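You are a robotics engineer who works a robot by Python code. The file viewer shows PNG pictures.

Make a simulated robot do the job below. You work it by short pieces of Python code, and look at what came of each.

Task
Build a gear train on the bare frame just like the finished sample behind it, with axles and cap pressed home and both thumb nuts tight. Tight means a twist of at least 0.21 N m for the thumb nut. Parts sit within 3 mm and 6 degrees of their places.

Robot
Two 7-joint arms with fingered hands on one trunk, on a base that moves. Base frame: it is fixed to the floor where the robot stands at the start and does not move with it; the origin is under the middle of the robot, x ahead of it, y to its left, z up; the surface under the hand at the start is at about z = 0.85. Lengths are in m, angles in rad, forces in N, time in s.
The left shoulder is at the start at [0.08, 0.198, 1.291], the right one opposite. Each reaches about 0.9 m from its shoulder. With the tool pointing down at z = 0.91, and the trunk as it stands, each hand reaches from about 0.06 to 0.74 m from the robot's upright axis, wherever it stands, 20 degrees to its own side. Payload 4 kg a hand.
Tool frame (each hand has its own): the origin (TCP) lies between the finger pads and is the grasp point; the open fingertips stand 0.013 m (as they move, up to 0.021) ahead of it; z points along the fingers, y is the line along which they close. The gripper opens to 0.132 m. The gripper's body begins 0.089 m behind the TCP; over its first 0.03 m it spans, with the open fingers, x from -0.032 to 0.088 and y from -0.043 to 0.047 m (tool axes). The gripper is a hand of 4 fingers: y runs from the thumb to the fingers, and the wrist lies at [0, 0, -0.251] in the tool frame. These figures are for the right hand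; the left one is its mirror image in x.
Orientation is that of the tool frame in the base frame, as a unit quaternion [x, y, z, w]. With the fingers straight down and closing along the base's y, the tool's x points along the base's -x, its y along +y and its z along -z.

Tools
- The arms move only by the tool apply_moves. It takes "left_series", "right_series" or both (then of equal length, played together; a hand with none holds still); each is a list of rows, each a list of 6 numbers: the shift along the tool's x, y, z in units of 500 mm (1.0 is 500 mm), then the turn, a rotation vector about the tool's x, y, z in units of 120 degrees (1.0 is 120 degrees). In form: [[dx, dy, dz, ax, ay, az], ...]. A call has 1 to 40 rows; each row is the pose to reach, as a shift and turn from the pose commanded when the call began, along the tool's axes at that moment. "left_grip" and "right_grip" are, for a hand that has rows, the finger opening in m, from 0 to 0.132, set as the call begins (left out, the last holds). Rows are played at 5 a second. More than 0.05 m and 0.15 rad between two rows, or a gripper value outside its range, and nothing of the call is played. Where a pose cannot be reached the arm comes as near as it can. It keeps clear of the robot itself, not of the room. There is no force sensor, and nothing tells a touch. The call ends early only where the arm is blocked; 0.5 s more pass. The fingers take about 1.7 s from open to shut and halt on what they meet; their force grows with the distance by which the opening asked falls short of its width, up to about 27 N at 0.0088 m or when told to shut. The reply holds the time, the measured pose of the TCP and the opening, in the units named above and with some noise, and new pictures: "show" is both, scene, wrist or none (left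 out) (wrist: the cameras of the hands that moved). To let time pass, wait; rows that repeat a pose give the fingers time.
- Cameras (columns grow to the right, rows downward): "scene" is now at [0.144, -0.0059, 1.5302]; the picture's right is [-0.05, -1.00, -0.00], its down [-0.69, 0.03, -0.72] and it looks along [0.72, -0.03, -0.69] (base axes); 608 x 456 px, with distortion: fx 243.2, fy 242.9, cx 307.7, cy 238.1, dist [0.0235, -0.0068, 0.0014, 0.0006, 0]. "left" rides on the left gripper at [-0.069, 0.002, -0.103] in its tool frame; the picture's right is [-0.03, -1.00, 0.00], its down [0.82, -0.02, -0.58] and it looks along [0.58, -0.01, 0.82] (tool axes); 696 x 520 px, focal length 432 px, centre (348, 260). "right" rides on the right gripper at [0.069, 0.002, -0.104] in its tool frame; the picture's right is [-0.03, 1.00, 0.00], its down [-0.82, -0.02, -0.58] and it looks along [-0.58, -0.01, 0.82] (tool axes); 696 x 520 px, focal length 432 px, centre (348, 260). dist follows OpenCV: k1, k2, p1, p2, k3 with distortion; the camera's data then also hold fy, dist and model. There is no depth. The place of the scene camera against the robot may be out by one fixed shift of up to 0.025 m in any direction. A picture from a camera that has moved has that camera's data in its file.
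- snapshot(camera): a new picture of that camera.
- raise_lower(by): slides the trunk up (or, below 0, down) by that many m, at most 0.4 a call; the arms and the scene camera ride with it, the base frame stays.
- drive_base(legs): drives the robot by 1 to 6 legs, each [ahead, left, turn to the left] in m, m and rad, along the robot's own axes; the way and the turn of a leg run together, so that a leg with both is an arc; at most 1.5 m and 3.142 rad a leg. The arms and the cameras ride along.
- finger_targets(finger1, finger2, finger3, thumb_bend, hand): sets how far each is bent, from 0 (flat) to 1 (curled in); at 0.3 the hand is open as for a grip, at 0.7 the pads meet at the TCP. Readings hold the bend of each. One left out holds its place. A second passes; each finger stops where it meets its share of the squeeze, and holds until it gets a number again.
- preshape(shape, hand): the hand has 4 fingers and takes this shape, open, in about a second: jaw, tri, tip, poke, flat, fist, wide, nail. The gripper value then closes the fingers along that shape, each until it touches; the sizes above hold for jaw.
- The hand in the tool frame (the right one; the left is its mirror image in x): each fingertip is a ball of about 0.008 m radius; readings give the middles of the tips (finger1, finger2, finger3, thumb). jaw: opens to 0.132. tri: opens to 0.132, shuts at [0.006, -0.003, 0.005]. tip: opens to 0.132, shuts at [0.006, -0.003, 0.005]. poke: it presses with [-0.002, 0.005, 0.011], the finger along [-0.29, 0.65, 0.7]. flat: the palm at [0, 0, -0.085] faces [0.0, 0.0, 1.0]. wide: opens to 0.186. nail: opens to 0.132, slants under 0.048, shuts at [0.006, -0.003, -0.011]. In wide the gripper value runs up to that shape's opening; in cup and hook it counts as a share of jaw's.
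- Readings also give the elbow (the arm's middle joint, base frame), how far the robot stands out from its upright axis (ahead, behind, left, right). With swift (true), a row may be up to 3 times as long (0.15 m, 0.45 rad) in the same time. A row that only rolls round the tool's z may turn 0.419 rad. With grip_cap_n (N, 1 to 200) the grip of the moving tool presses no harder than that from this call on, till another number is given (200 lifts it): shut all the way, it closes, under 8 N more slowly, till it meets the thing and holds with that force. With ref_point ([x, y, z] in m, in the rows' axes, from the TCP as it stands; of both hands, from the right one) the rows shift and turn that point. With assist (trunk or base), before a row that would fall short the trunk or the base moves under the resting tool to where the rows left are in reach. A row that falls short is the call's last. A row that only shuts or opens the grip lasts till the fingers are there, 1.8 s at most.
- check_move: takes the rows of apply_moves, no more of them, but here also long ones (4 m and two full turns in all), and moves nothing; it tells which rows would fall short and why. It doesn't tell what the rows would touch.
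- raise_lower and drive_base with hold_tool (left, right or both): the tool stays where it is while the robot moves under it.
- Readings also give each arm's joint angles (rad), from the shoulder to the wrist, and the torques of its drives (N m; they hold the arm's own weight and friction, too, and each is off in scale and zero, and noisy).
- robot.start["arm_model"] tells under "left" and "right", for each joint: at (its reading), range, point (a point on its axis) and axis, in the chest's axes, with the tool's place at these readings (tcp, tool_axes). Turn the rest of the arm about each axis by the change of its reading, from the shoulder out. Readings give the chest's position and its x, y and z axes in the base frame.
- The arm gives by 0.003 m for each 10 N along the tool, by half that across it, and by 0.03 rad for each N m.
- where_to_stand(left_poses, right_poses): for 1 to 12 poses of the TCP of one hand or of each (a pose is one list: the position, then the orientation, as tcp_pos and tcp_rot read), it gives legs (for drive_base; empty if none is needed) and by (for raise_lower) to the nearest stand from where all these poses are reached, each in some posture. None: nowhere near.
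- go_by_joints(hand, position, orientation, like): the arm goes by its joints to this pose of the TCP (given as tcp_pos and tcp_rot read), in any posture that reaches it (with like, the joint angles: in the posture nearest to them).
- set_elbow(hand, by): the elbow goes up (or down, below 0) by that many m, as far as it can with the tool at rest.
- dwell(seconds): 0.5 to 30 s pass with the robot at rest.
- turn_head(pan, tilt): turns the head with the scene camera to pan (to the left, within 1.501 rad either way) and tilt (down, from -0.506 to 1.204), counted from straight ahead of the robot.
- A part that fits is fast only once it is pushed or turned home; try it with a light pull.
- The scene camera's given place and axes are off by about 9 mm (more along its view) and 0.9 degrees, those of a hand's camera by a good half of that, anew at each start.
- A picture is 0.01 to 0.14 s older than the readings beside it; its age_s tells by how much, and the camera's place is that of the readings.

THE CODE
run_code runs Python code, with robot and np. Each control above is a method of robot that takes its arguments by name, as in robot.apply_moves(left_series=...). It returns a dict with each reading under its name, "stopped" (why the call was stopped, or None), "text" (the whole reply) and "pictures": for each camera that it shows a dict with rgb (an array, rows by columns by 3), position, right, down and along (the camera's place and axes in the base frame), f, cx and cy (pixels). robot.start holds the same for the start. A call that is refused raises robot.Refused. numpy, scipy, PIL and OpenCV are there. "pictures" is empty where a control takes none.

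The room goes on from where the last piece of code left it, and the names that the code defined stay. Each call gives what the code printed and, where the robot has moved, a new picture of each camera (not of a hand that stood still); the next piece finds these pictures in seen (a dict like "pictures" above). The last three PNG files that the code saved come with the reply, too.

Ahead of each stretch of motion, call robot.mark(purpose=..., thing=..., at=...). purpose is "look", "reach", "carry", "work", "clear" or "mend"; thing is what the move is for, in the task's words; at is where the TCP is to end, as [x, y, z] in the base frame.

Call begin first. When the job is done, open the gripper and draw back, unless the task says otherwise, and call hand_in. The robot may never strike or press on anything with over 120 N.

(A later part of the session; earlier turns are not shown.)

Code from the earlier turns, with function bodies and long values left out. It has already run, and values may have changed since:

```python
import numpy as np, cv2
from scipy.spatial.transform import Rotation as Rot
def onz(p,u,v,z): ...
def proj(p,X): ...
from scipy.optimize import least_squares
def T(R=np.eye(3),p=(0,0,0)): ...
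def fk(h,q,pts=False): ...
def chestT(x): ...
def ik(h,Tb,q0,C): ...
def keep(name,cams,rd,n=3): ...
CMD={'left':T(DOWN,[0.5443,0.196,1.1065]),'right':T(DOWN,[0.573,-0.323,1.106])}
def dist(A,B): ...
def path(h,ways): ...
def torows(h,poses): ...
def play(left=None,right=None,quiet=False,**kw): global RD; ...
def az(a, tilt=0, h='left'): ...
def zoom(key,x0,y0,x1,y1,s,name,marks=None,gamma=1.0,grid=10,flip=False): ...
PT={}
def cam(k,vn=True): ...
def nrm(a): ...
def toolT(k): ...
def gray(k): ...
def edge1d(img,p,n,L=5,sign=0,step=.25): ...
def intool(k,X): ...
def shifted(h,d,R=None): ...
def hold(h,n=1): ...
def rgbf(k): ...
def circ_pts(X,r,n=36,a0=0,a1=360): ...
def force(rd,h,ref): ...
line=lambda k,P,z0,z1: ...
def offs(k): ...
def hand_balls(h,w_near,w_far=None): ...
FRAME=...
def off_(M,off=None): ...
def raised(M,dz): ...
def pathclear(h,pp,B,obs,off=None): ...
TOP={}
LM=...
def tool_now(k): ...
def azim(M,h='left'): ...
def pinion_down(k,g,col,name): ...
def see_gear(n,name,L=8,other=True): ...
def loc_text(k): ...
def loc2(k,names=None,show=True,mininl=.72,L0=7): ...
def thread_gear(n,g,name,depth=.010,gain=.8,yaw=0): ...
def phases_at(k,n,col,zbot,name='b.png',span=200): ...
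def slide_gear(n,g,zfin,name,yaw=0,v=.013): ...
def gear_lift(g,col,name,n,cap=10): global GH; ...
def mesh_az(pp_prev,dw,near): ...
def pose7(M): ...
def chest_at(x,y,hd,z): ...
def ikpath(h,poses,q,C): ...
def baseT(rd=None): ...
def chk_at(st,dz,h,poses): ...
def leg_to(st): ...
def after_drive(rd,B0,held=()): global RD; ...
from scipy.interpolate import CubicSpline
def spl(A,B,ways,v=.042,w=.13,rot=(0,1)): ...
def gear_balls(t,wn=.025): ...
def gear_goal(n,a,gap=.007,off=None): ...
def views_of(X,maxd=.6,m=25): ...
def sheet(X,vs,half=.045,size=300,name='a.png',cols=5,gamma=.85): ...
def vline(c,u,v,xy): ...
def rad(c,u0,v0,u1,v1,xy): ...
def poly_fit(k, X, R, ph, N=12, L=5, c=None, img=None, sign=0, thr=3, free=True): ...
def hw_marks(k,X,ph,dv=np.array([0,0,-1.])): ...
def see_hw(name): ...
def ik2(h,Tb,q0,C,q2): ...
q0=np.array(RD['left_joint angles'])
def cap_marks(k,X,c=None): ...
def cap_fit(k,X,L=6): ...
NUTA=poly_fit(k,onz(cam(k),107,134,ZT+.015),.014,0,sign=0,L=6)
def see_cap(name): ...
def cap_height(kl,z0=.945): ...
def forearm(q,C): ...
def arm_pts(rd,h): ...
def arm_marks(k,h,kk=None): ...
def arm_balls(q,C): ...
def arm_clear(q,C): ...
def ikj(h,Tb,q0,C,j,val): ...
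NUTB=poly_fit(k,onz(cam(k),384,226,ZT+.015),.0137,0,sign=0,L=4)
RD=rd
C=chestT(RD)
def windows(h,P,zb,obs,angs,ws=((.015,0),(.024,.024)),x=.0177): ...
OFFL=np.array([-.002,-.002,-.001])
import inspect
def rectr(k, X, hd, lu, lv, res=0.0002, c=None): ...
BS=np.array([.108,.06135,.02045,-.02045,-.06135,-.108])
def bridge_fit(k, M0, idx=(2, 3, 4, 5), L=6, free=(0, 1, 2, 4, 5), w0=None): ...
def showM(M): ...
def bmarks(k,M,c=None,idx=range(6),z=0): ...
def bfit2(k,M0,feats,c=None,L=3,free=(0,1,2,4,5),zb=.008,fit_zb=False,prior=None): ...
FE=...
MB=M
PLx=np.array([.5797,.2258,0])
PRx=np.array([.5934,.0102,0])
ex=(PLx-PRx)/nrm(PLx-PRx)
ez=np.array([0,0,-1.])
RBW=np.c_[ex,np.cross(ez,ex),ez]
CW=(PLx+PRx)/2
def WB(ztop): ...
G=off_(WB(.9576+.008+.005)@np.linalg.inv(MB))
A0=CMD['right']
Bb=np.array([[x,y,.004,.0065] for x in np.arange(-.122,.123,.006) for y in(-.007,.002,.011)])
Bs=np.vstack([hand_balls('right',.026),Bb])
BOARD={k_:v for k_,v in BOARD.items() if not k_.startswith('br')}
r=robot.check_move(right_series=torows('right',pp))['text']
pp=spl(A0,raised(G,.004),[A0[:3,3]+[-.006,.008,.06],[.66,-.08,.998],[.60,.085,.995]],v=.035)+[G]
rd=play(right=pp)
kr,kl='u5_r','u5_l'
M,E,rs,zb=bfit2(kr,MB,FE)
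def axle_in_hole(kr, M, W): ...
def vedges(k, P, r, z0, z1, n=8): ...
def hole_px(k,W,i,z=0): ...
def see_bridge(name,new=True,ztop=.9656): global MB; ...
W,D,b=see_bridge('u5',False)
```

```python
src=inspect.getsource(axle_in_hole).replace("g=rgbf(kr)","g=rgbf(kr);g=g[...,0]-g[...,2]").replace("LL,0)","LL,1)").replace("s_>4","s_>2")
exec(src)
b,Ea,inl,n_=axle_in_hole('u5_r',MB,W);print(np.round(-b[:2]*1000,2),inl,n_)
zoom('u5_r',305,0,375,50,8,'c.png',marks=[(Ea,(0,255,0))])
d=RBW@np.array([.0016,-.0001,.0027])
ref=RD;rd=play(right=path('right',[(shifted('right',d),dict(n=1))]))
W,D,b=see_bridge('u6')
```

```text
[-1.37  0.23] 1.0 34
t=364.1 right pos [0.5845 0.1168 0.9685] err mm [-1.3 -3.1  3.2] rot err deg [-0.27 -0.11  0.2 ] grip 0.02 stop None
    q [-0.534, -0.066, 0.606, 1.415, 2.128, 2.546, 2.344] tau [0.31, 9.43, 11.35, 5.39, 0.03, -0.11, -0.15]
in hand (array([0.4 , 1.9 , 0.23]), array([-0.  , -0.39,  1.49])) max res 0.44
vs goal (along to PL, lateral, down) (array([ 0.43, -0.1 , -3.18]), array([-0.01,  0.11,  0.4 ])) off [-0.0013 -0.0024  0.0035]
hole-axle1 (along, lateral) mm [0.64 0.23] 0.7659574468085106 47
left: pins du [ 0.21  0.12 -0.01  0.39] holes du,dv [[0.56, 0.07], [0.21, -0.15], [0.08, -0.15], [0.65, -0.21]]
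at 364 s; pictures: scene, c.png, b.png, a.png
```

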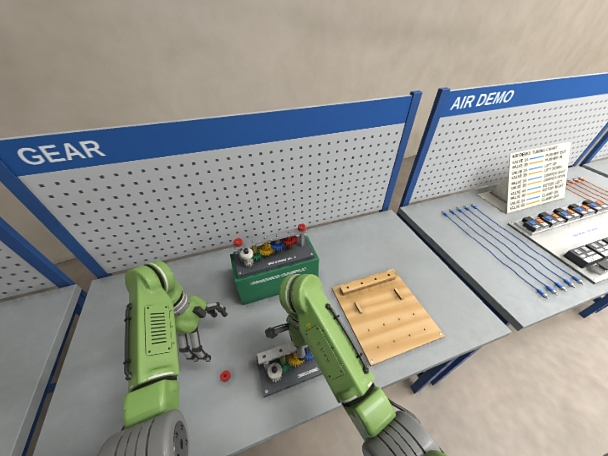

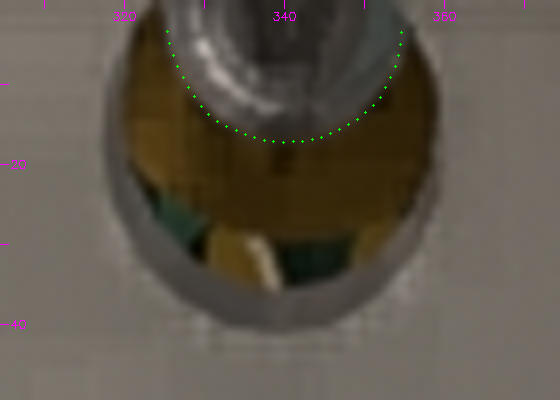

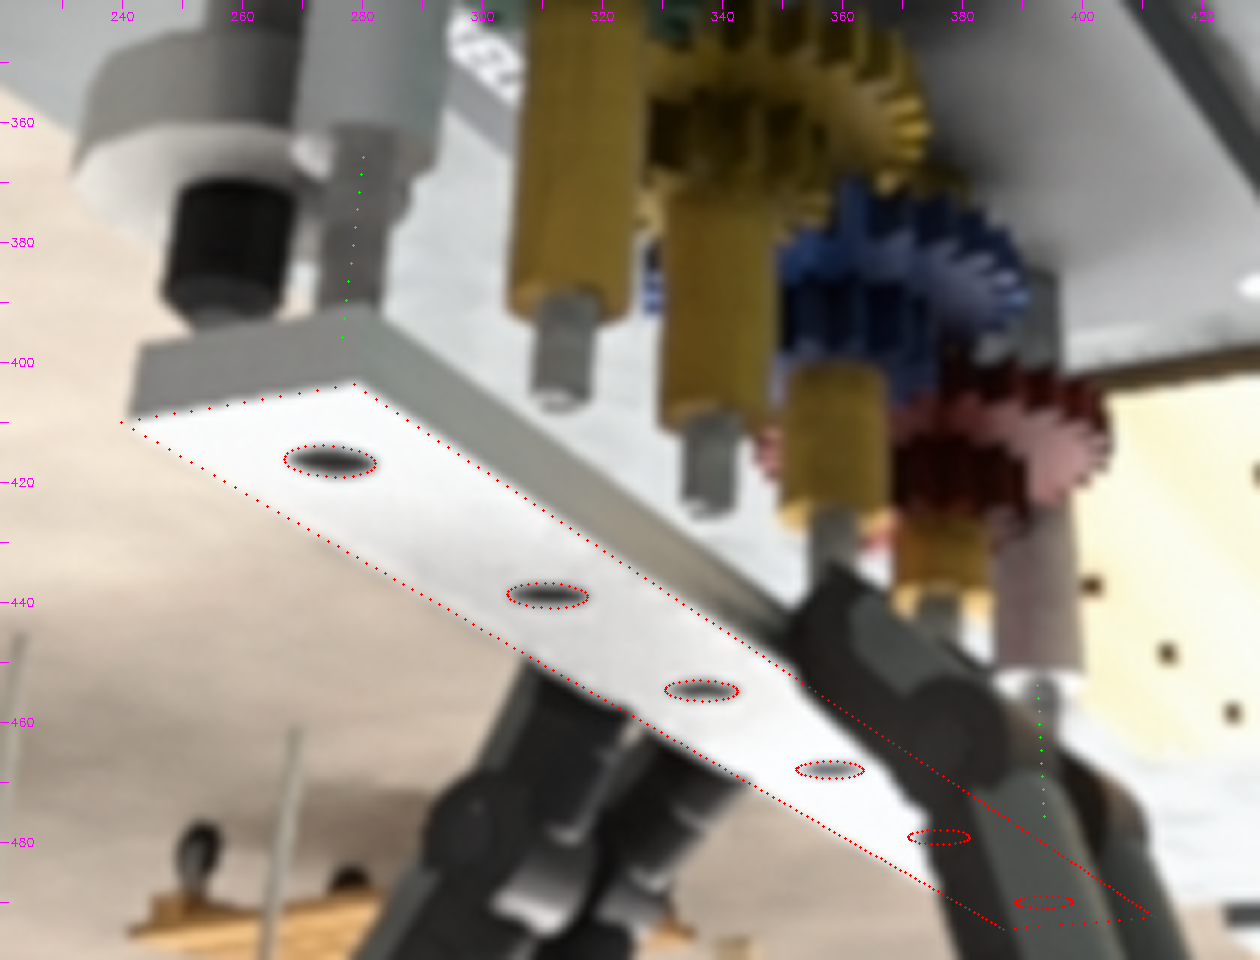

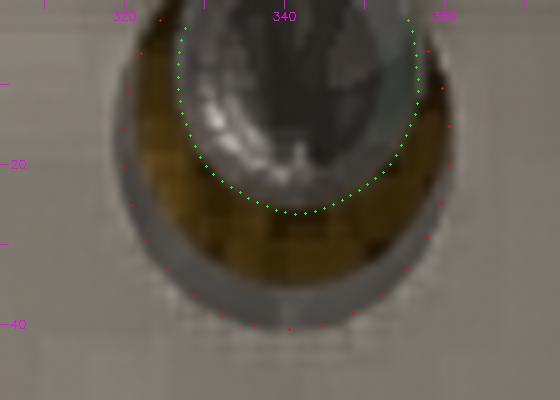

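```python
print(RD['right_fingertips'])
def bridge_move(W,along,lat,down,yaw=0,pitch=0):
    # move the held bridge by these amounts (mm, deg) in its goal axes, about its own middle
    C=T(RBW,W[:3,3]);Dm=T(Rot.from_rotvec(np.radians([0,pitch,yaw])).as_matrix(),np.array([along,lat,down])/1000)
    return C@Dm@np.linalg.inv(C)@CMD['right']
G=bridge_move(W,-.4,.1,2.0,-.4)
rd=play(right=[G]);print(rd['right_fingertips'])
W,D,b=see_bridge('u7')
```

```text
[[0.0184, 0.0196, 0.005], [-0.0172, 0.0197, 0.0048], [-0.0177, -0.0167, 0.0056], [0.0187, -0.0152, 0.0055]]
t=364.6 right pos [0.5852 0.1164 0.9671] err mm [-0.7 -3.1  3.8] rot err deg [-0.27 -0.11 -0.37] grip 0.02 stop None
    q [-0.532, -0.065, 0.599, 1.417, 2.135, 2.538, 2.351] tau [0.79, 10.01, 10.86, 5.38, 0.08, -0.09, -0.16]
[[0.0184, 0.0196, 0.005], [-0.0172, 0.0197, 0.0048], [-0.0177, -0.0167, 0.0056], [0.0187, -0.0152, 0.0055]]
in hand (array([0.4 , 1.9 , 0.24]), array([-0.  , -0.39,  1.49])) max res 0.47
vs goal (along to PL, lateral, down) (array([ 0.37, -0.11, -0.99]), array([-0.01,  0.08,  0.4 ])) off [-0.0011 -0.0022  0.0036]
hole-axle1 (along, lateral) mm [0.56 0.25] 0.7916666666666666 48
left: pins du [0.27 0.19 0.07 0.71] holes du,dv [[0.47, 0.74], [0.01, 0.59], [0.15, 0.39], [1.06, 0.15]]
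at 365 s; pictures: scene, b.png, a.png
```

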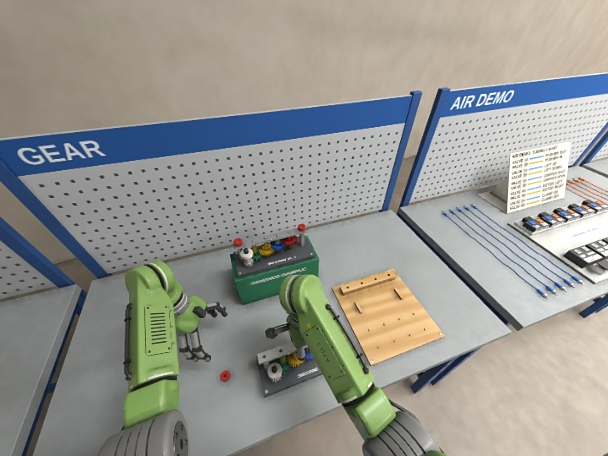

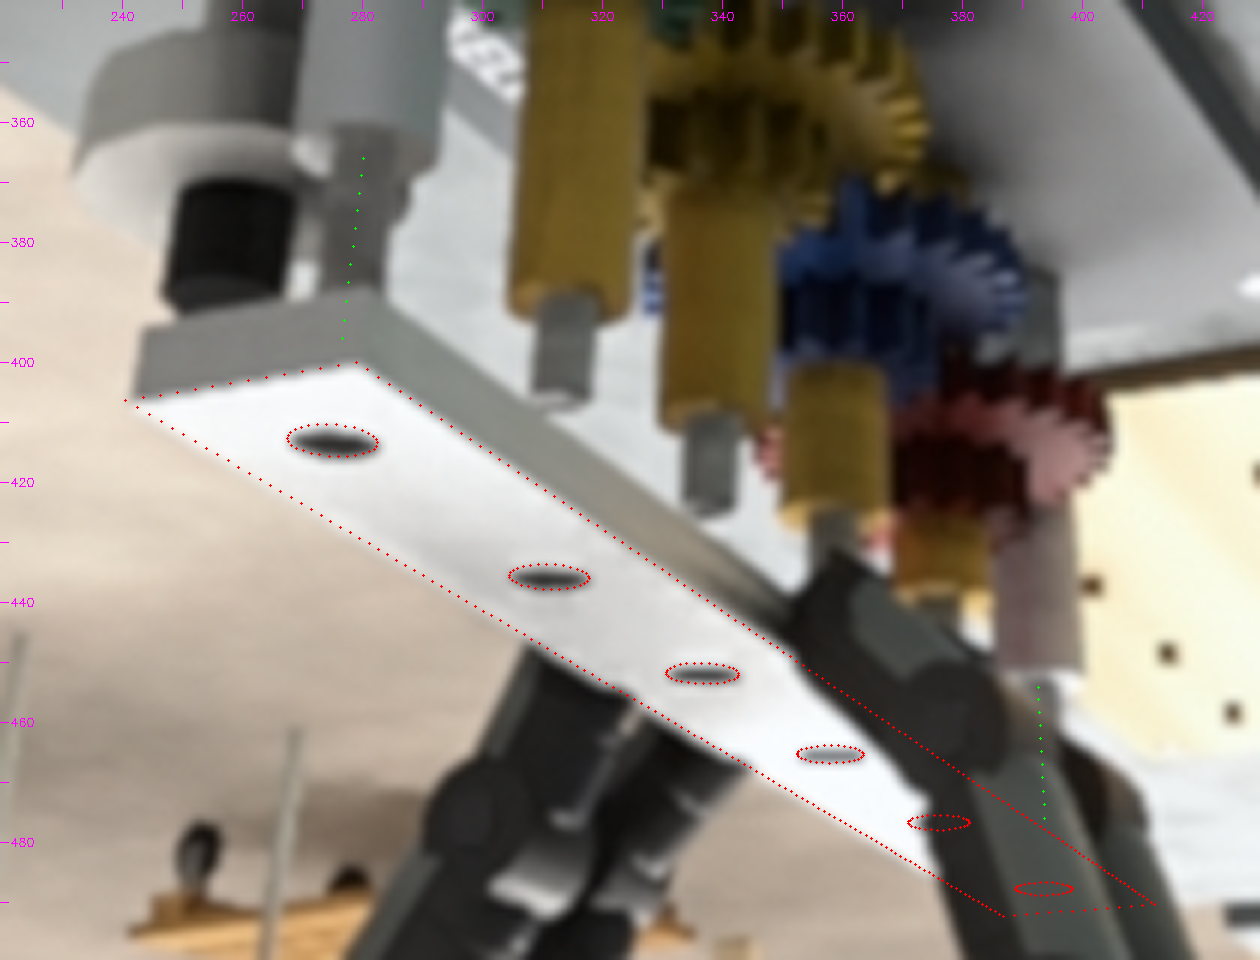

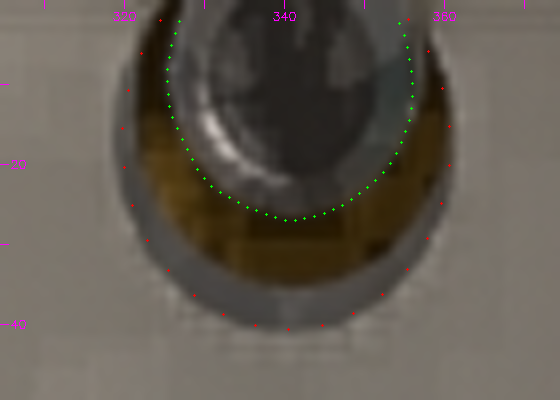

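```python
ref=RD
G1=bridge_move(W,-.4,.1,0,-.4);G2=raised(G1,-.002);G3=raised(G1,-.004)
rd=play(right=[G1,G2,G3]);print(rd['right_fingertips'],force(rd,'right',ref))
W,D,b=see_bridge('u8')
```

```text
t=365.5 right pos [0.5852 0.1177 0.9619] err mm [-0.9 -1.4  2.6] rot err deg [-0.28  0.05 -0.28] grip 0.02 stop None
    q [-0.532, -0.059, 0.581, 1.419, 2.152, 2.515, 2.36] tau [0.52, 9.8, 10.85, 5.5, 0.0, -0.13, -0.17]
[[0.0184, 0.0196, 0.005], [-0.0172, 0.0197, 0.0048], [-0.0177, -0.0167, 0.0056], [0.0187, -0.0152, 0.0055]] [ 0.6722  0.0769 -0.4068]
in hand (array([0.37, 1.89, 0.25]), array([-0.  , -0.39,  1.49])) max res 0.49
vs goal (along to PL, lateral, down) (array([ 0.25, -0.33,  4.02]), array([ 0.07,  0.06, -0.14])) off [-0.0014 -0.0014  0.0026]
hole-axle1 (along, lateral) mm [ 0.32 -0.42] 0.8775510204081632 49
left: pins du [ 0.3   0.22  0.22 -0.83] holes du,dv [[0.71, 0.72], [0.08, 0.59], [0.22, 0.42], [0.49, 0.17]]
at 366 s; pictures: scene, right, b.png, a.png
```

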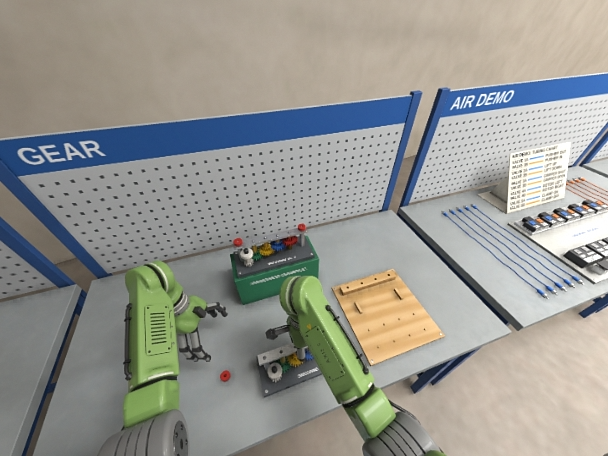

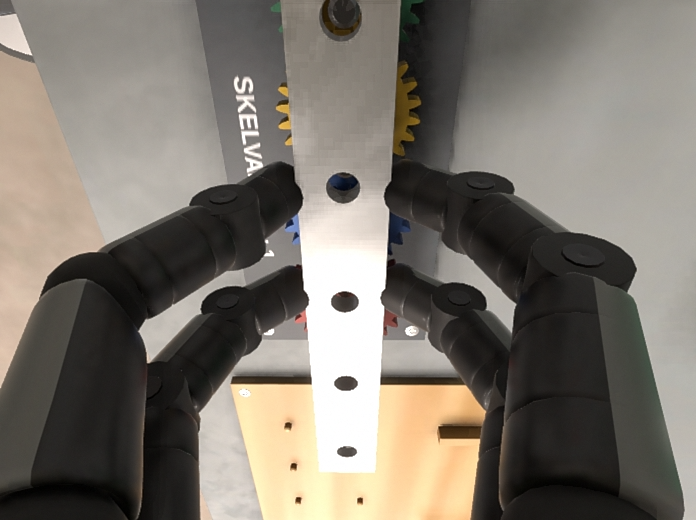

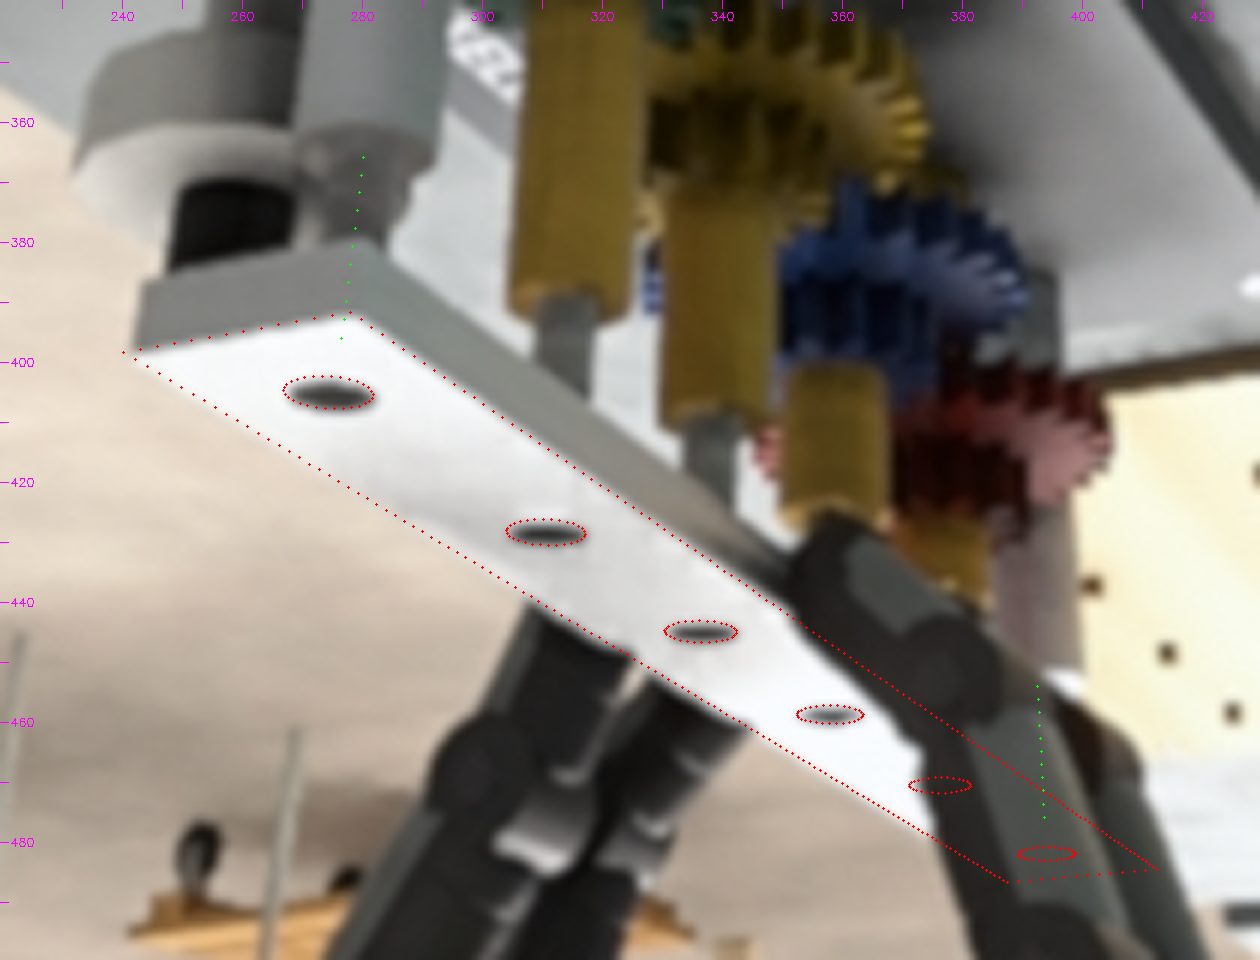

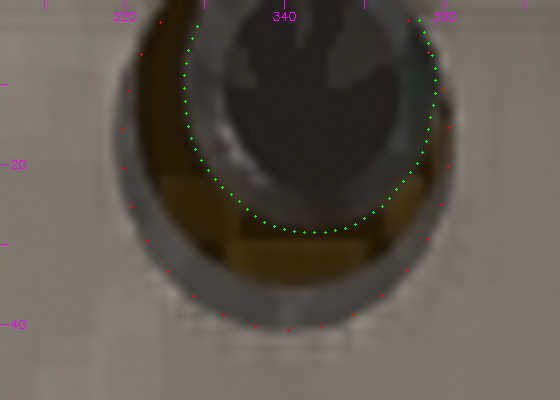

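```python
ref=RD
G=bridge_move(W,-.3,.3,10)
rd=play(right=path('right',[(G,dict(n=3))]));print(rd['right_fingertips'],force(rd,'right',ref))
W,D,b=see_bridge('u9',ztop=.9433)
```

```text
t=366.4 right pos [0.5848 0.1166 0.9537] err mm [-1.6 -2.2  4.4] rot err deg [-0.28  0.05 -0.28] grip 0.02 stop None
    q [-0.531, -0.051, 0.546, 1.424, 2.185, 2.473, 2.391] tau [0.67, 9.83, 11.45, 5.34, 0.02, -0.11, -0.17]
[[0.0184, 0.0196, 0.005], [-0.0172, 0.0197, 0.0048], [-0.0177, -0.0167, 0.0056], [0.0187, -0.0152, 0.0055]] [ 0.3787  0.5282 -1.0276]
in hand (array([0.37, 1.9 , 0.27]), array([-0.  , -0.4 ,  1.51])) max res 0.47
vs goal (along to PL, lateral, down) (array([-0.33, -0.57, -9.04]), array([ 0.12,  0.01, -0.11])) off [-0.002  -0.0019  0.0038]
hole-axle1 (along, lateral) mm [-0.41 -0.56] 0.9772727272727273 44
left: pins du [-0.42  0.03  0.18 -0.06] holes du,dv [[0.18, 1.33], [0.09, 0.79], [-0.03, 0.68], [0.35, 0.53]]
at 366 s; pictures: scene, right, b.png, a.png
```

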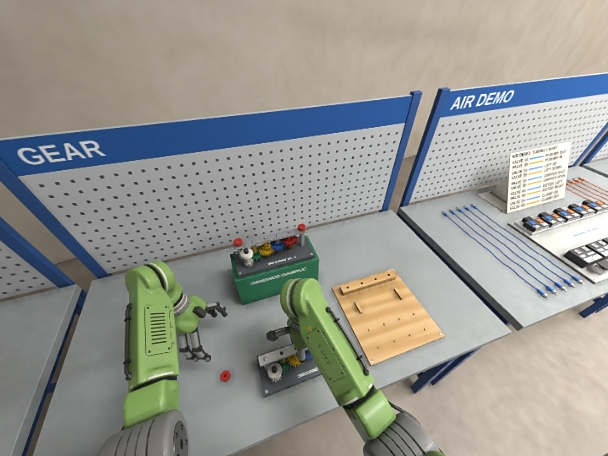

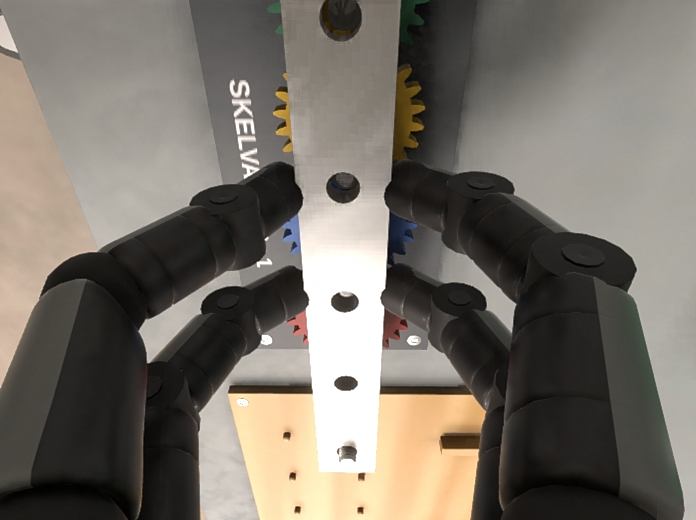

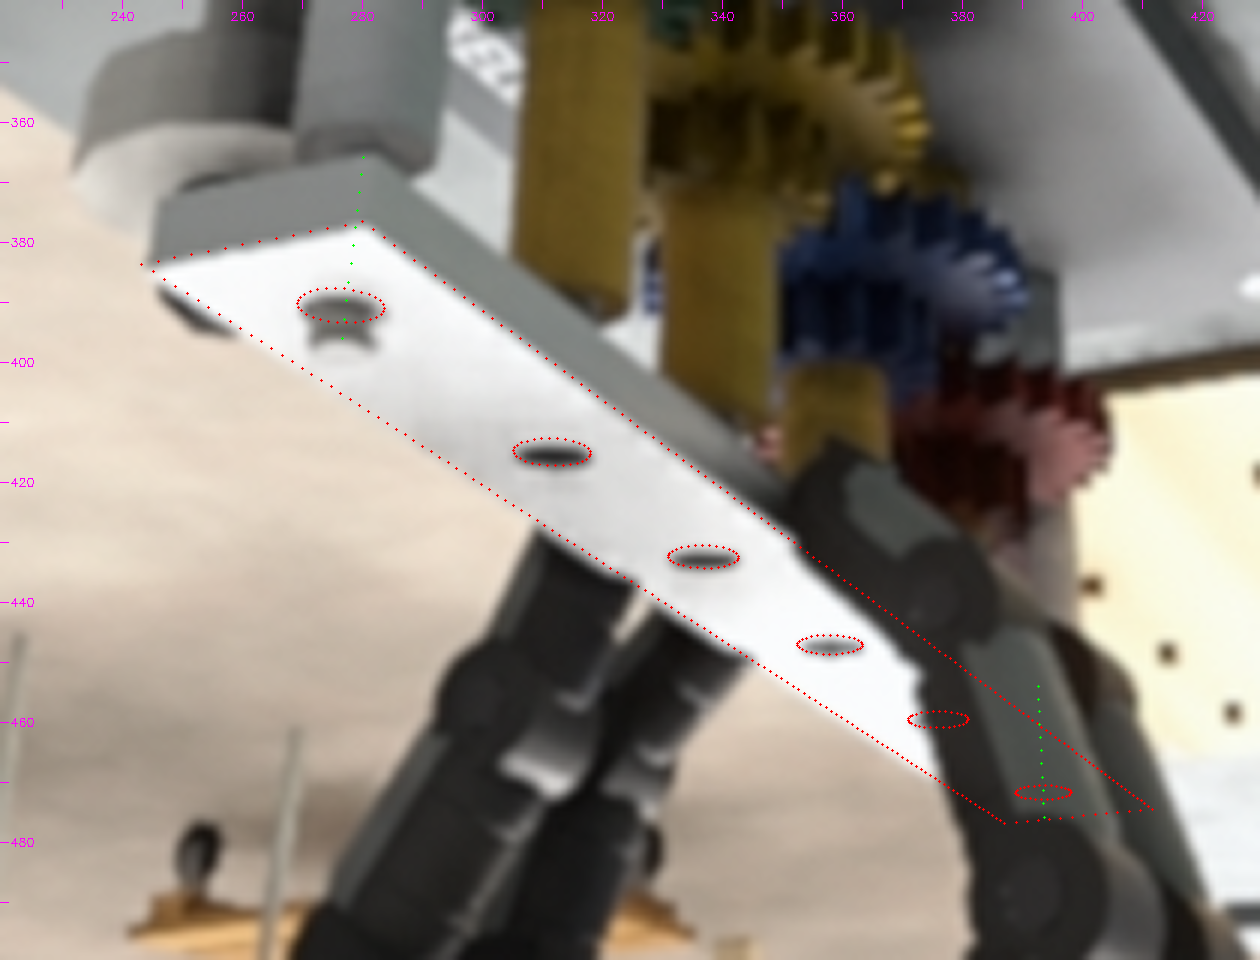

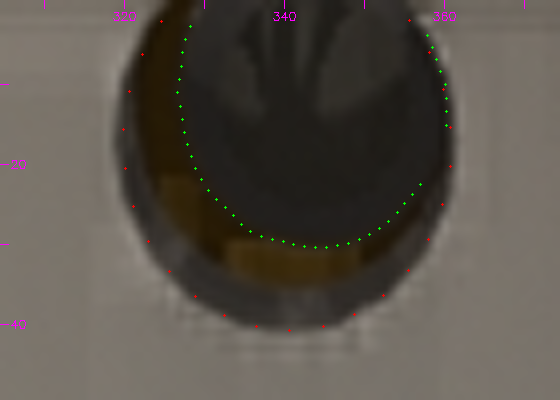

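```python
ref=RD
G=bridge_move(W,.2,.6,10.2)
rd=play(right=path('right',[(raised(G,.002),dict(n=2)),(G,dict(n=1))]));print(rd['right_fingertips'],force(rd,'right',ref))
W,D,b=see_bridge('u10',ztop=.9433)
```

```text
t=367.2 right pos [0.586  0.117  0.9436] err mm [-1.  -2.1  4.5] rot err deg [-0.28  0.05 -0.28] grip 0.02 stop None
    q [-0.531, -0.035, 0.51, 1.421, 2.22, 2.426, 2.426] tau [0.27, 9.35, 9.54, 4.48, 0.02, -0.34, -0.19]
[[0.0184, 0.0196, 0.005], [-0.0172, 0.0197, 0.0048], [-0.0177, -0.0167, 0.0056], [0.0187, -0.0152, 0.0055]] [-3.0725 -2.8147  6.6229]
in hand (array([0.43, 1.76, 0.2 ]), array([-0.  , -0.57,  1.6 ])) max res 0.73
vs goal (along to PL, lateral, down) (array([ 0.27,  0.67, -0.31]), array([ 0.  , -0.09,  0.04])) off [-0.0013 -0.0016  0.0046]
hole-axle1 (along, lateral) mm [-0.19  0.29] 1.0 18
left: pins du [0.1  0.59 0.43 0.7 ] holes du,dv [[-0.17, 0.99], [-0.37, 0.43], [-0.29, 0.65], [0.19, 0.58]]
at 367 s; pictures: scene, right, b.png, a.png
```

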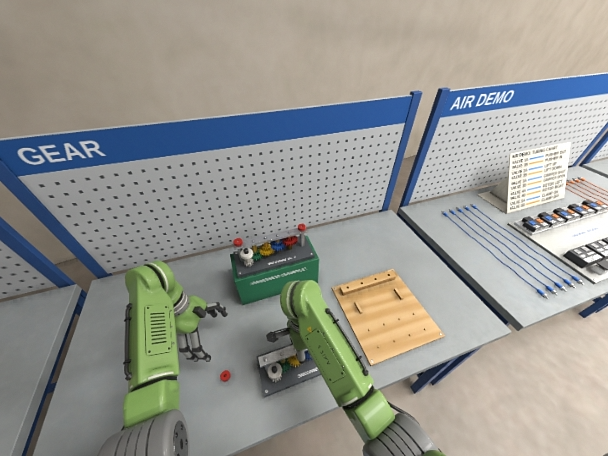

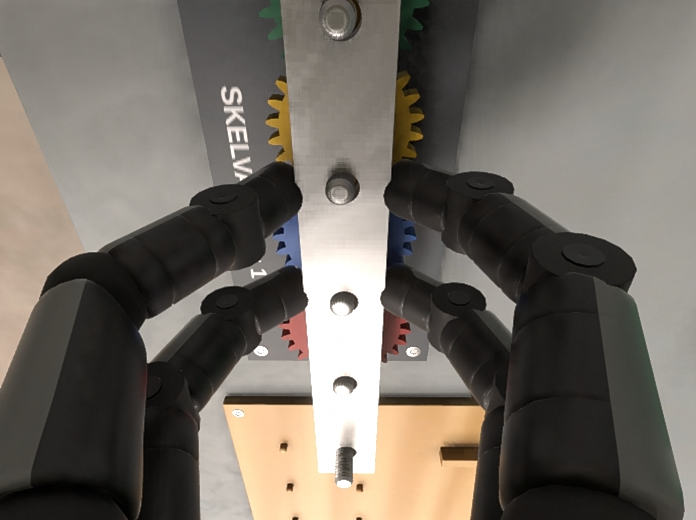

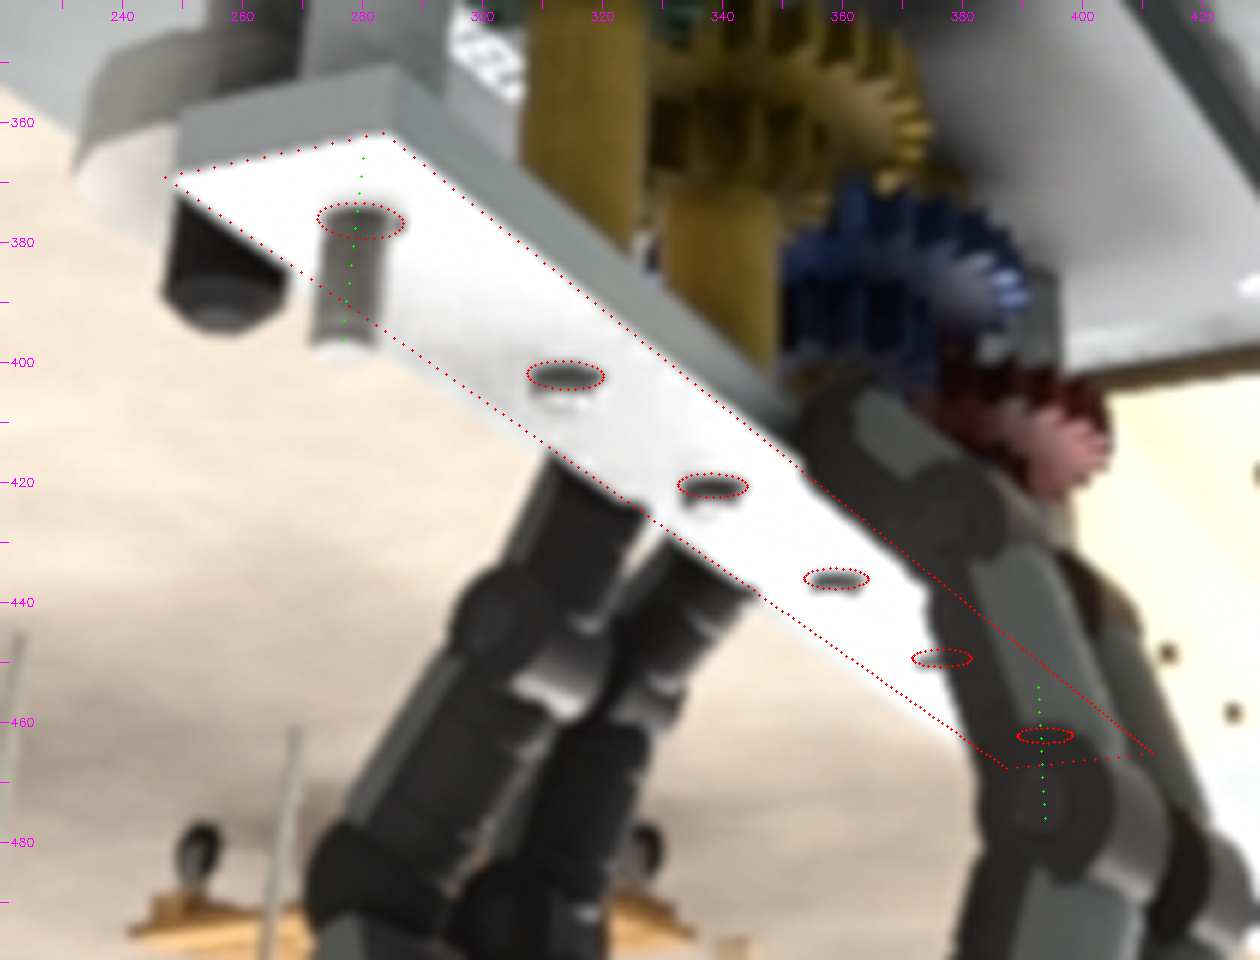

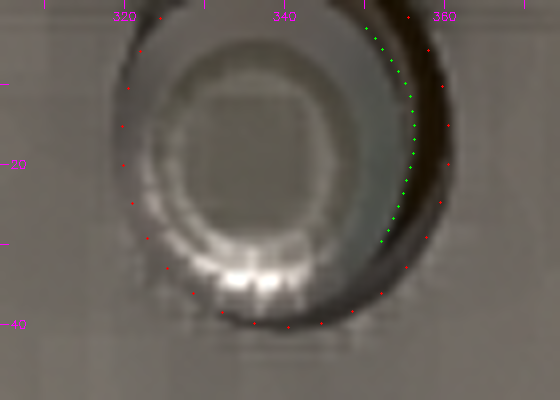

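```python
print({k_:v for k_,v in RD.items() if 'allow' in k_ or k_=='left_joint angles'})
print(robot.start['arm_model']['left']['range'],robot.start['arm_model']['left']['axis'])
print(NUTA,NUTB)
s=robot.snapshot(camera='left');print([k_ for k_ in s.keys()])
```

```text
{'left_joint angles': [0.335, -0.253, 1.127, 0.913, 2.443, 2.445, -1.37], "right joints allow a turn about the tool's z of": [0.524, -5.76]}
[[-1.8675, 1.8675], [-1.15192, 2.16421], [-0.45379, 1.65806], [0.03491, 2.56563], [-2.86234, 2.86234], [-2.86234, 2.86234], [-3.00197, 3.00197]] [[-0.0028, 0.0004, 1.0], [-0.0007, -1.0, 0.0004], [-0.0007, -1.0, 0.0004], [-0.0007, -1.0, 0.0004], [-0.8936, 0.0004, -0.4489], [-0.8088, 0.3157, 0.4961], [-0.0048, 0.0005, 1.0]]
{'X': array([0.6008, 0.3515, 0.867 ]), 'ph': np.float64(5.273107216853473), 'R': np.float64(0.013663978719876752), 'inl': np.float64(0.9791666666666666), 'E': array([[146.8283, 127.4833],
       [143.9871, 122.9853],
       [141.0594, 118.4658],
       [138.1312, 113.8675],
       [130.8236, 106.5923],
       [126.0804, 103.4228],
       [121.3206, 100.1916],
       [116.4917,  96.9747],
       [107.07  ,  93.4039],
       [101.8646,  92.5806],
       [ 96.6553,  91.7107],
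       [ 91.4247,  90.8978],
       [ 82.41  ,  90.362 ],
       [ 78.3549,  92.1521],
       [ 74.3666,  94.0403],
       [ 70.3995,  95.9244],
       [ 65.0171, 101.7823],
       [ 63.3391, 105.6561],
       [ 61.7214, 109.5089],
       [ 60.03  , 113.2834],
       [ 59.8265, 121.4333],
       [ 60.8374, 126.1437],
       [ 61.8631, 130.7882],
       [ 62.8614, 135.3773],
       [ 67.0624, 143.5436],
       [ 70.3249, 147.7588],
       [ 73.5336, 151.9369],
       [ 76.7382, 156.0409],
       [ 83.9798, 162.342 ],
       [ 88.4533, 165.1286],
       [ 92.898 , 167.8843],
       [ 97.3787, 170.5026],
       [105.7919, 173.8572],
       [110.4365, 174.5181],
       [115.064 , 175.2307],
       [119.6898, 175.8941],
       [127.5754, 175.4267],
       [131.3275, 174.0795],
       [135.0019, 172.4828],
       [138.7455, 171.0182],
       [144.7628, 166.932 ],
       [146.8172, 163.7344],
       [148.7983, 160.4515],
       [149.407 , 156.3183],
       [151.2154, 149.3406],
       [150.6805, 144.936 ],
       [150.3569, 140.4543],
       [149.9373, 135.9253]])} {'X': array([0.7939, 0.6161, 0.867 ]), 'ph': np.float64(-14.0771213725027), 'R': np.float64(0.0136610557859756), 'inl': np.float64(0.9583333333333334), 'E': array([[400.6308, 240.0523],
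       [402.353 , 238.3678],
       [404.1227, 236.7071],
       [405.776 , 234.9232],
       [407.5218, 230.7177],
       [408.0787, 228.5162],
       [408.7557, 226.3201],
       [409.2321, 224.0713],
       [408.1806, 219.7155],
       [407.1598, 217.6544],
       [406.467 , 215.4247],
       [405.5109, 213.3006],
       [401.9975, 210.3381],
       [400.0009, 208.7851],
       [397.9703, 207.2667],
       [395.8635, 205.8497],
       [390.9667, 204.7446],
       [388.275 , 204.327 ],
       [385.5843, 203.8757],
       [382.8785, 203.6291],
       [377.7611, 204.9052],
       [375.1874, 205.7633],
       [372.6268, 206.6301],
       [370.0861, 207.5218],
       [366.2763, 210.8755],
       [364.5651, 212.7104],
       [362.9112, 214.5721],
       [361.3505, 216.4895],
       [358.7775, 220.7066],
       [358.7086, 223.0064],
       [358.7018, 225.2961],
       [358.812 , 227.5817],
       [360.1545, 231.6833],
       [361.085 , 233.7676],
       [361.9604, 235.8659],
       [363.08  , 237.8137],
       [366.4858, 240.6542],
       [368.4711, 242.0446],
       [370.4456, 243.4351],
       [372.4987, 244.6718],
       [377.1773, 245.663 ],
       [379.6991, 246.0706],
       [382.2323, 246.2794],
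       [384.7662, 246.4597],
       [389.5646, 245.3976],
       [392.0026, 244.6638],
       [394.4514, 243.9364],
       [396.8544, 243.0701]])}
['stopped', 'text', 'taken', 'pictures']
at 367 s; pictures: none, as the robot has not moved
```

```python
C=chestT(RD) if 'rd' in inspect.signature(chestT).parameters else chestT()
q0=RD['left_joint angles']
for nm,P in [('NUTA',np.r_[NUTA['X'][:2],.868]),('PL',np.r_[PLx[:2],.962]),('PLhi',np.r_[PLx[:2],.99]),('PR',np.r_[PRx[:2],.962]),('NUTB',np.r_[NUTB['X'][:2],.868])]:
    q=q0
    out=[]
    for a in(-112,-30,60,120):
        q,e1,e2=ik('left',T(az(a),P),q,C);out.append((a,np.round(q,2).tolist(),round(e1,1)))
    print(nm);[print('  ',o) for o in out]
print(RD['text'][:2500])
```

```text
Traceback (most recent call last):
  File "code209", line 1, in <module>
    C=chestT(RD) if 'rd' in inspect.signature(chestT).parameters else chestT()
                                                                      ~~~~~~^^
TypeError: chestT() missing 1 required positional argument: 'x'
at 367 s; pictures: none, as the robot has not moved
```

```python
C=T(np.array(RD['chest axes']).T,RD['chest position']);print(C)
q0=RD['left_joint angles'];print((C@fk('left',q0))[:3,3],RD['left_tcp_pos'])
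for nm,P in [('NUTA',np.r_[NUTA['X'][:2],.868]),('PL',np.r_[PLx[:2],.962]),('PLhi',np.r_[PLx[:2],.99]),('PR',np.r_[PRx[:2],.962]),('NUTB',np.r_[NUTB['X'][:2],.868])]:
    q=q0
    out=[]
    for a in(-112,-30,60,120):
        q,e1,e2=ik('left',T(az(a),P),q,C);out.append((a,np.round(q,2).tolist(),round(e1,1)))
    print(nm);[print('  ',o) for o in out]
print(RD['text'][:2500])
```

```text
[[ 0.9733  0.2294  0.0019  0.1672]
 [-0.2294  0.9733  0.0004  0.2081]
 [-0.0017 -0.0008  1.      1.4328]
 [ 0.      0.      0.      1.    ]]
[0.6766 0.3654 0.9779] [0.6806, 0.3636, 0.9758]
NUTA
   (-112, [0.13, -0.54, 0.92, 1.22, 2.5, 1.95, -0.92], np.float64(0.0))
   (-30, [0.13, -0.47, 0.78, 1.33, 2.47, 2.01, 0.48], np.float64(0.0))
   (60, [0.13, -0.4, 0.63, 1.45, 2.44, 2.07, 2.02], np.float64(0.0))
   (120, [0.13, -0.14, 0.11, 1.78, 2.37, 2.19, 2.99], np.float64(0.0))
PL
   (-112, [-0.26, -0.54, 1.07, 1.32, 2.26, 2.36, -0.77], np.float64(0.0))
   (-30, [-0.26, -0.41, 0.83, 1.51, 2.15, 2.5, 0.55], np.float64(0.0))
   (60, [-0.26, -0.25, 0.53, 1.72, 2.02, 2.67, 1.99], np.float64(0.0))
   (120, [-0.26, -0.14, 0.33, 1.85, 1.93, 2.77, 2.94], np.float64(0.0))
PLhi
   (-112, [-0.26, -0.57, 1.16, 1.32, 2.18, 2.47, -0.85], np.float64(0.0))
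   (-30, [-0.26, -0.4, 0.86, 1.55, 1.99, 2.7, 0.39], np.float64(0.0))
   (60, [-0.26, -0.3, 0.69, 1.68, 1.85, 2.85, 1.82], np.float64(0.0))
   (120, [-0.26, -0.3, 0.69, 1.68, 1.85, 2.85, 2.87], np.float64(0.0))
PR
   (-112, [-0.65, 0.13, 0.77, 0.86, 2.37, 2.2, -0.28], np.float64(0.0))
   (-30, [-0.65, 0.2, 0.6, 1.02, 2.32, 2.28, 1.1], np.float64(0.0))
   (60, [-0.65, 0.27, 0.42, 1.16, 2.27, 2.35, 2.63], np.float64(0.0))
   (120, [-0.61, 0.61, -0.21, 1.57, 1.87, 2.85, 2.99], np.float64(35.7))
NUTB
   (-112, [0.66, 0.81, 0.09, 0.39, 2.69, 1.53, -1.26], np.float64(0.0))
   (-30, [0.66, 0.83, 0.01, 0.47, 2.68, 1.56, 0.16], np.float64(0.0))
   (60, [0.66, 0.85, -0.06, 0.53, 2.67, 1.58, 1.72], np.float64(0.0))
   (120, [0.66, 0.86, -0.1, 0.56, 2.67, 1.58, 2.77], np.float64(0.0))
time: 367.2
left_tcp_pos: [0.6806, 0.3636, 0.9758]
left_tcp_rot: [-0.552, 0.824, -0.073, -0.109]
left_grip_width: 0.1087
left_shape: jaw
left_bend: [0.37, 0.37, 0.37, 0.38]
left_fingertips: [[-0.0179, 0.063, 0.0053], [0.0183, 0.063, 0.0052], [0.0178, -0.0621, 0.0046], [-0.0184, -0.0627, 0.0055]]
left_joint angles: [0.335, -0.253, 1.127, 0.913, 2.443, 2.445, -1.37]
left_joint torques: [-0.05, 10.21, 13.11, 5.99, 0.31, -0.03, 0.09]
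left_elbow: [0.3948, 0.3915, 1.1898]
right_tcp_pos: [0.586, 0.117, 0.9436]
right_tcp_rot: [0.675, 0.738, 0.002, -0.003]
right_grip_width: 0.02
right_shape: tip
right_bend: [0.63, 0.64, 0.65, 0.65]
right_fingertips: [[0.0184, 0.0196, 0.005], [-0.0172, 0.0197, 0.0048], [-0.0177, -0.0167, 0.0056], [0.0187, -0.0152, 0.0055]]
right_joint angles: [-0.531, -0.035, 0.51, 1.421, 2.22, 2.426, 2.426]
right_joint torques: [0.27, 9.35, 9.54, 4.48, 0.02, -0.34, -0.19]
right_elbow: [0.2949, 0.0273, 1.1352]
right joints allow a turn about the tool's z of: [0.524, -5.76]
trunk travel left (down, up): [-0.842, -0.002]
robot x, y, heading: [0.1637, 0.2059, -0.231]
stands out: [0.545, 0.275, 0.396, 0.289]
chest position: [0.1672, 0.2081, 1.4328]
chest axes: [[0.9733, -0.2294, -0.0017], [0.2294, 0.9733, -0.0008], [0.0019, 0.0004, 1.0]]
head pan, tilt: [-0.049, 0.761]
at 367 s; pictures: none, as the robot has not moved
```

```python
for i,s in enumerate(np.arange(-.12,.1201,.008)):
    p=CW+ex*s;FRAME['B%d'%i]=(p[0],p[1],.0135,.9433)
U=CMD['right'].copy();U[2,3]=.985
robot.mark(purpose='clear',thing='bridge',at=[.705,-.135,.985])
play(right=hold('right',1)+path('right',[(raised(CMD['right'],.008),dict(n=1)),(raised(CMD['right'],.03),dict(n=1))]),right_grip=.046,quiet=True)
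A0=CMD['right'];OB=T(az(120,15,h='right'),[.705,-.135,.985]);mid=T(az(17,7,h='right'),[.655,-.01,1.0])
# rotate through az 17 (the long way round is outside the wrist's range)
n=26;f=np.r_[.6,np.ones(n-2),.5];u=np.cumsum(f)/f.sum();a0=azim(A0,'right');print(a0)
cs=CubicSpline([0,.15,.55,1],np.array([A0[:3,3],A0[:3,3]+[.012,-.025,.02],[.66,-.06,1.0],OB[:3,3]]),bc_type='natural')
pr=[T(az(a0+(120-a0)*x,15*x,h='right'),cs(x)) for x in u]
GN=off_(T(az(20.3),np.r_[NUTA['X'][:2],.867+.0015]),OFFL);Hn=raised(GN,.03)
pl=spl(CMD['left'],Hn,[[.625,.355,.955]],w=.13)
print(len(pl),max(dist(a,b)[1] for a,b in zip([A0]+pr[:-1],pr)),pathclear('right',pr,hand_balls('right',.11),{**FRAME,**BOARD}),pathclear('left',pl,hand_balls('left',.06),FRAME))
pl=[CMD['left']]*(n-len(pl))+pl
r=robot.check_move(right_series=torows('right',pr),left_series=torows('left',pl))['text'];print(r[:300])
```

```text
-84.61474695476299
19 0.1426600830401413 (0.0294, 'PRst', 5) (0.0334, 'B30', 17)
every row is in reach
left fingertips at the last pose, as now bent (base frame): [[0.607, 0.285, 0.894], [0.641, 0.297, 0.893], [0.597, 0.416, 0.894], [0.564, 0.403, 0.894]]
right fingertips at the last pose, as now bent (base frame): [[0.685, -0.166, 0.98], [0.667, -0.136, 0.989], [0.721, -0.105,
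at 369 s; pictures: scene, right
```

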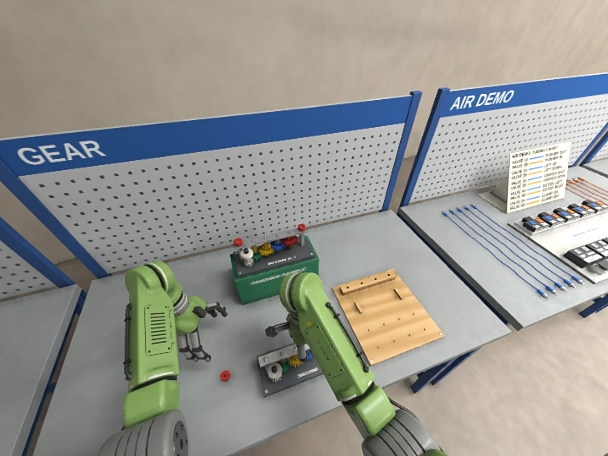

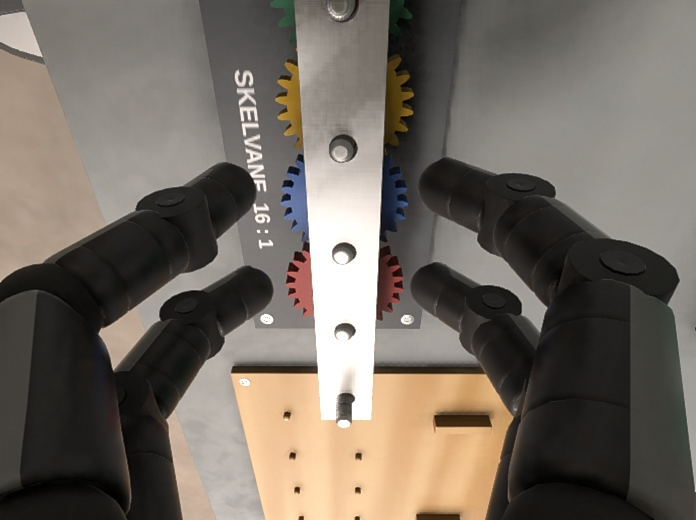

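```python
pl=spl(CMD['left'],Hn,[[.625,.355,.955]],w=.1)
robot.mark(purpose='reach',thing='thumb nut',at=list(GN[:3,3]))
rd=play(left=pl,right=pr,left_grip=.03,right_grip=.11)
keep('v1',['left','right'],RD);k='v1_l'
def redimg(k): 
    g=rgbf(k);return g[...,0]-(g[...,1]+g[...,2])/2
o=poly_fit(k,NUTA['X'],.01366,NUTA['ph'],L=8);print(o['X'],o['ph'],o['R'],o['inl'],intool(k,o['X']),offs(k))
zoom(k,270,120,430,300,5,'a.png',marks=[(o['E'],(0,255,0))])
kr='v1_r';loc2(kr,[m for m in LM if m[0] in 'F'],mininl=.6)
zoom(kr,240,340,480,500,5,'b.png',marks=[(bmarks(kr,WB(.9433),c=cam(kr)),(255,0,0))]+[line(kr,PT[n],.936,.9576) for n in('PL','PR')])
```

```text
t=375.6 left pos [0.6026 0.3513 0.898 ] err mm [-0.2 -2.2 -1.5] rot err deg [ 0.36 -0.05 -0.15] grip 0.0284 stop None
    q [0.131, -0.407, 0.634, 1.552, 2.346, 2.222, 1.23] tau [-0.47, 6.14, 10.06, 6.49, 0.06, -0.23, 0.05]
t=375.6 right pos [ 0.7036 -0.1376  0.9871] err mm [-1.4 -2.6  2.1] rot err deg [-0.05  0.05 -0.31] grip 0.1097 stop None
    q [0.106, 0.585, 0.663, 0.305, 2.552, 2.176, -1.606] tau [0.43, 16.5, 13.27, 4.89, 0.13, 0.07, -0.2]
[0.5995 0.35   0.867 ] 5.459310901716766 0.013760485188169405 1.0 [-0.0027 -0.0014  0.032 ] [-0.0002 -0.0032 -0.0009]
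v1_r ['Fbr'] ['X_c'] res 0.25 vn [ 0.2 -0.2  0.1  0.7  0.5 -0.5]
at 376 s; pictures: scene, right, left, a.png, b.png
```

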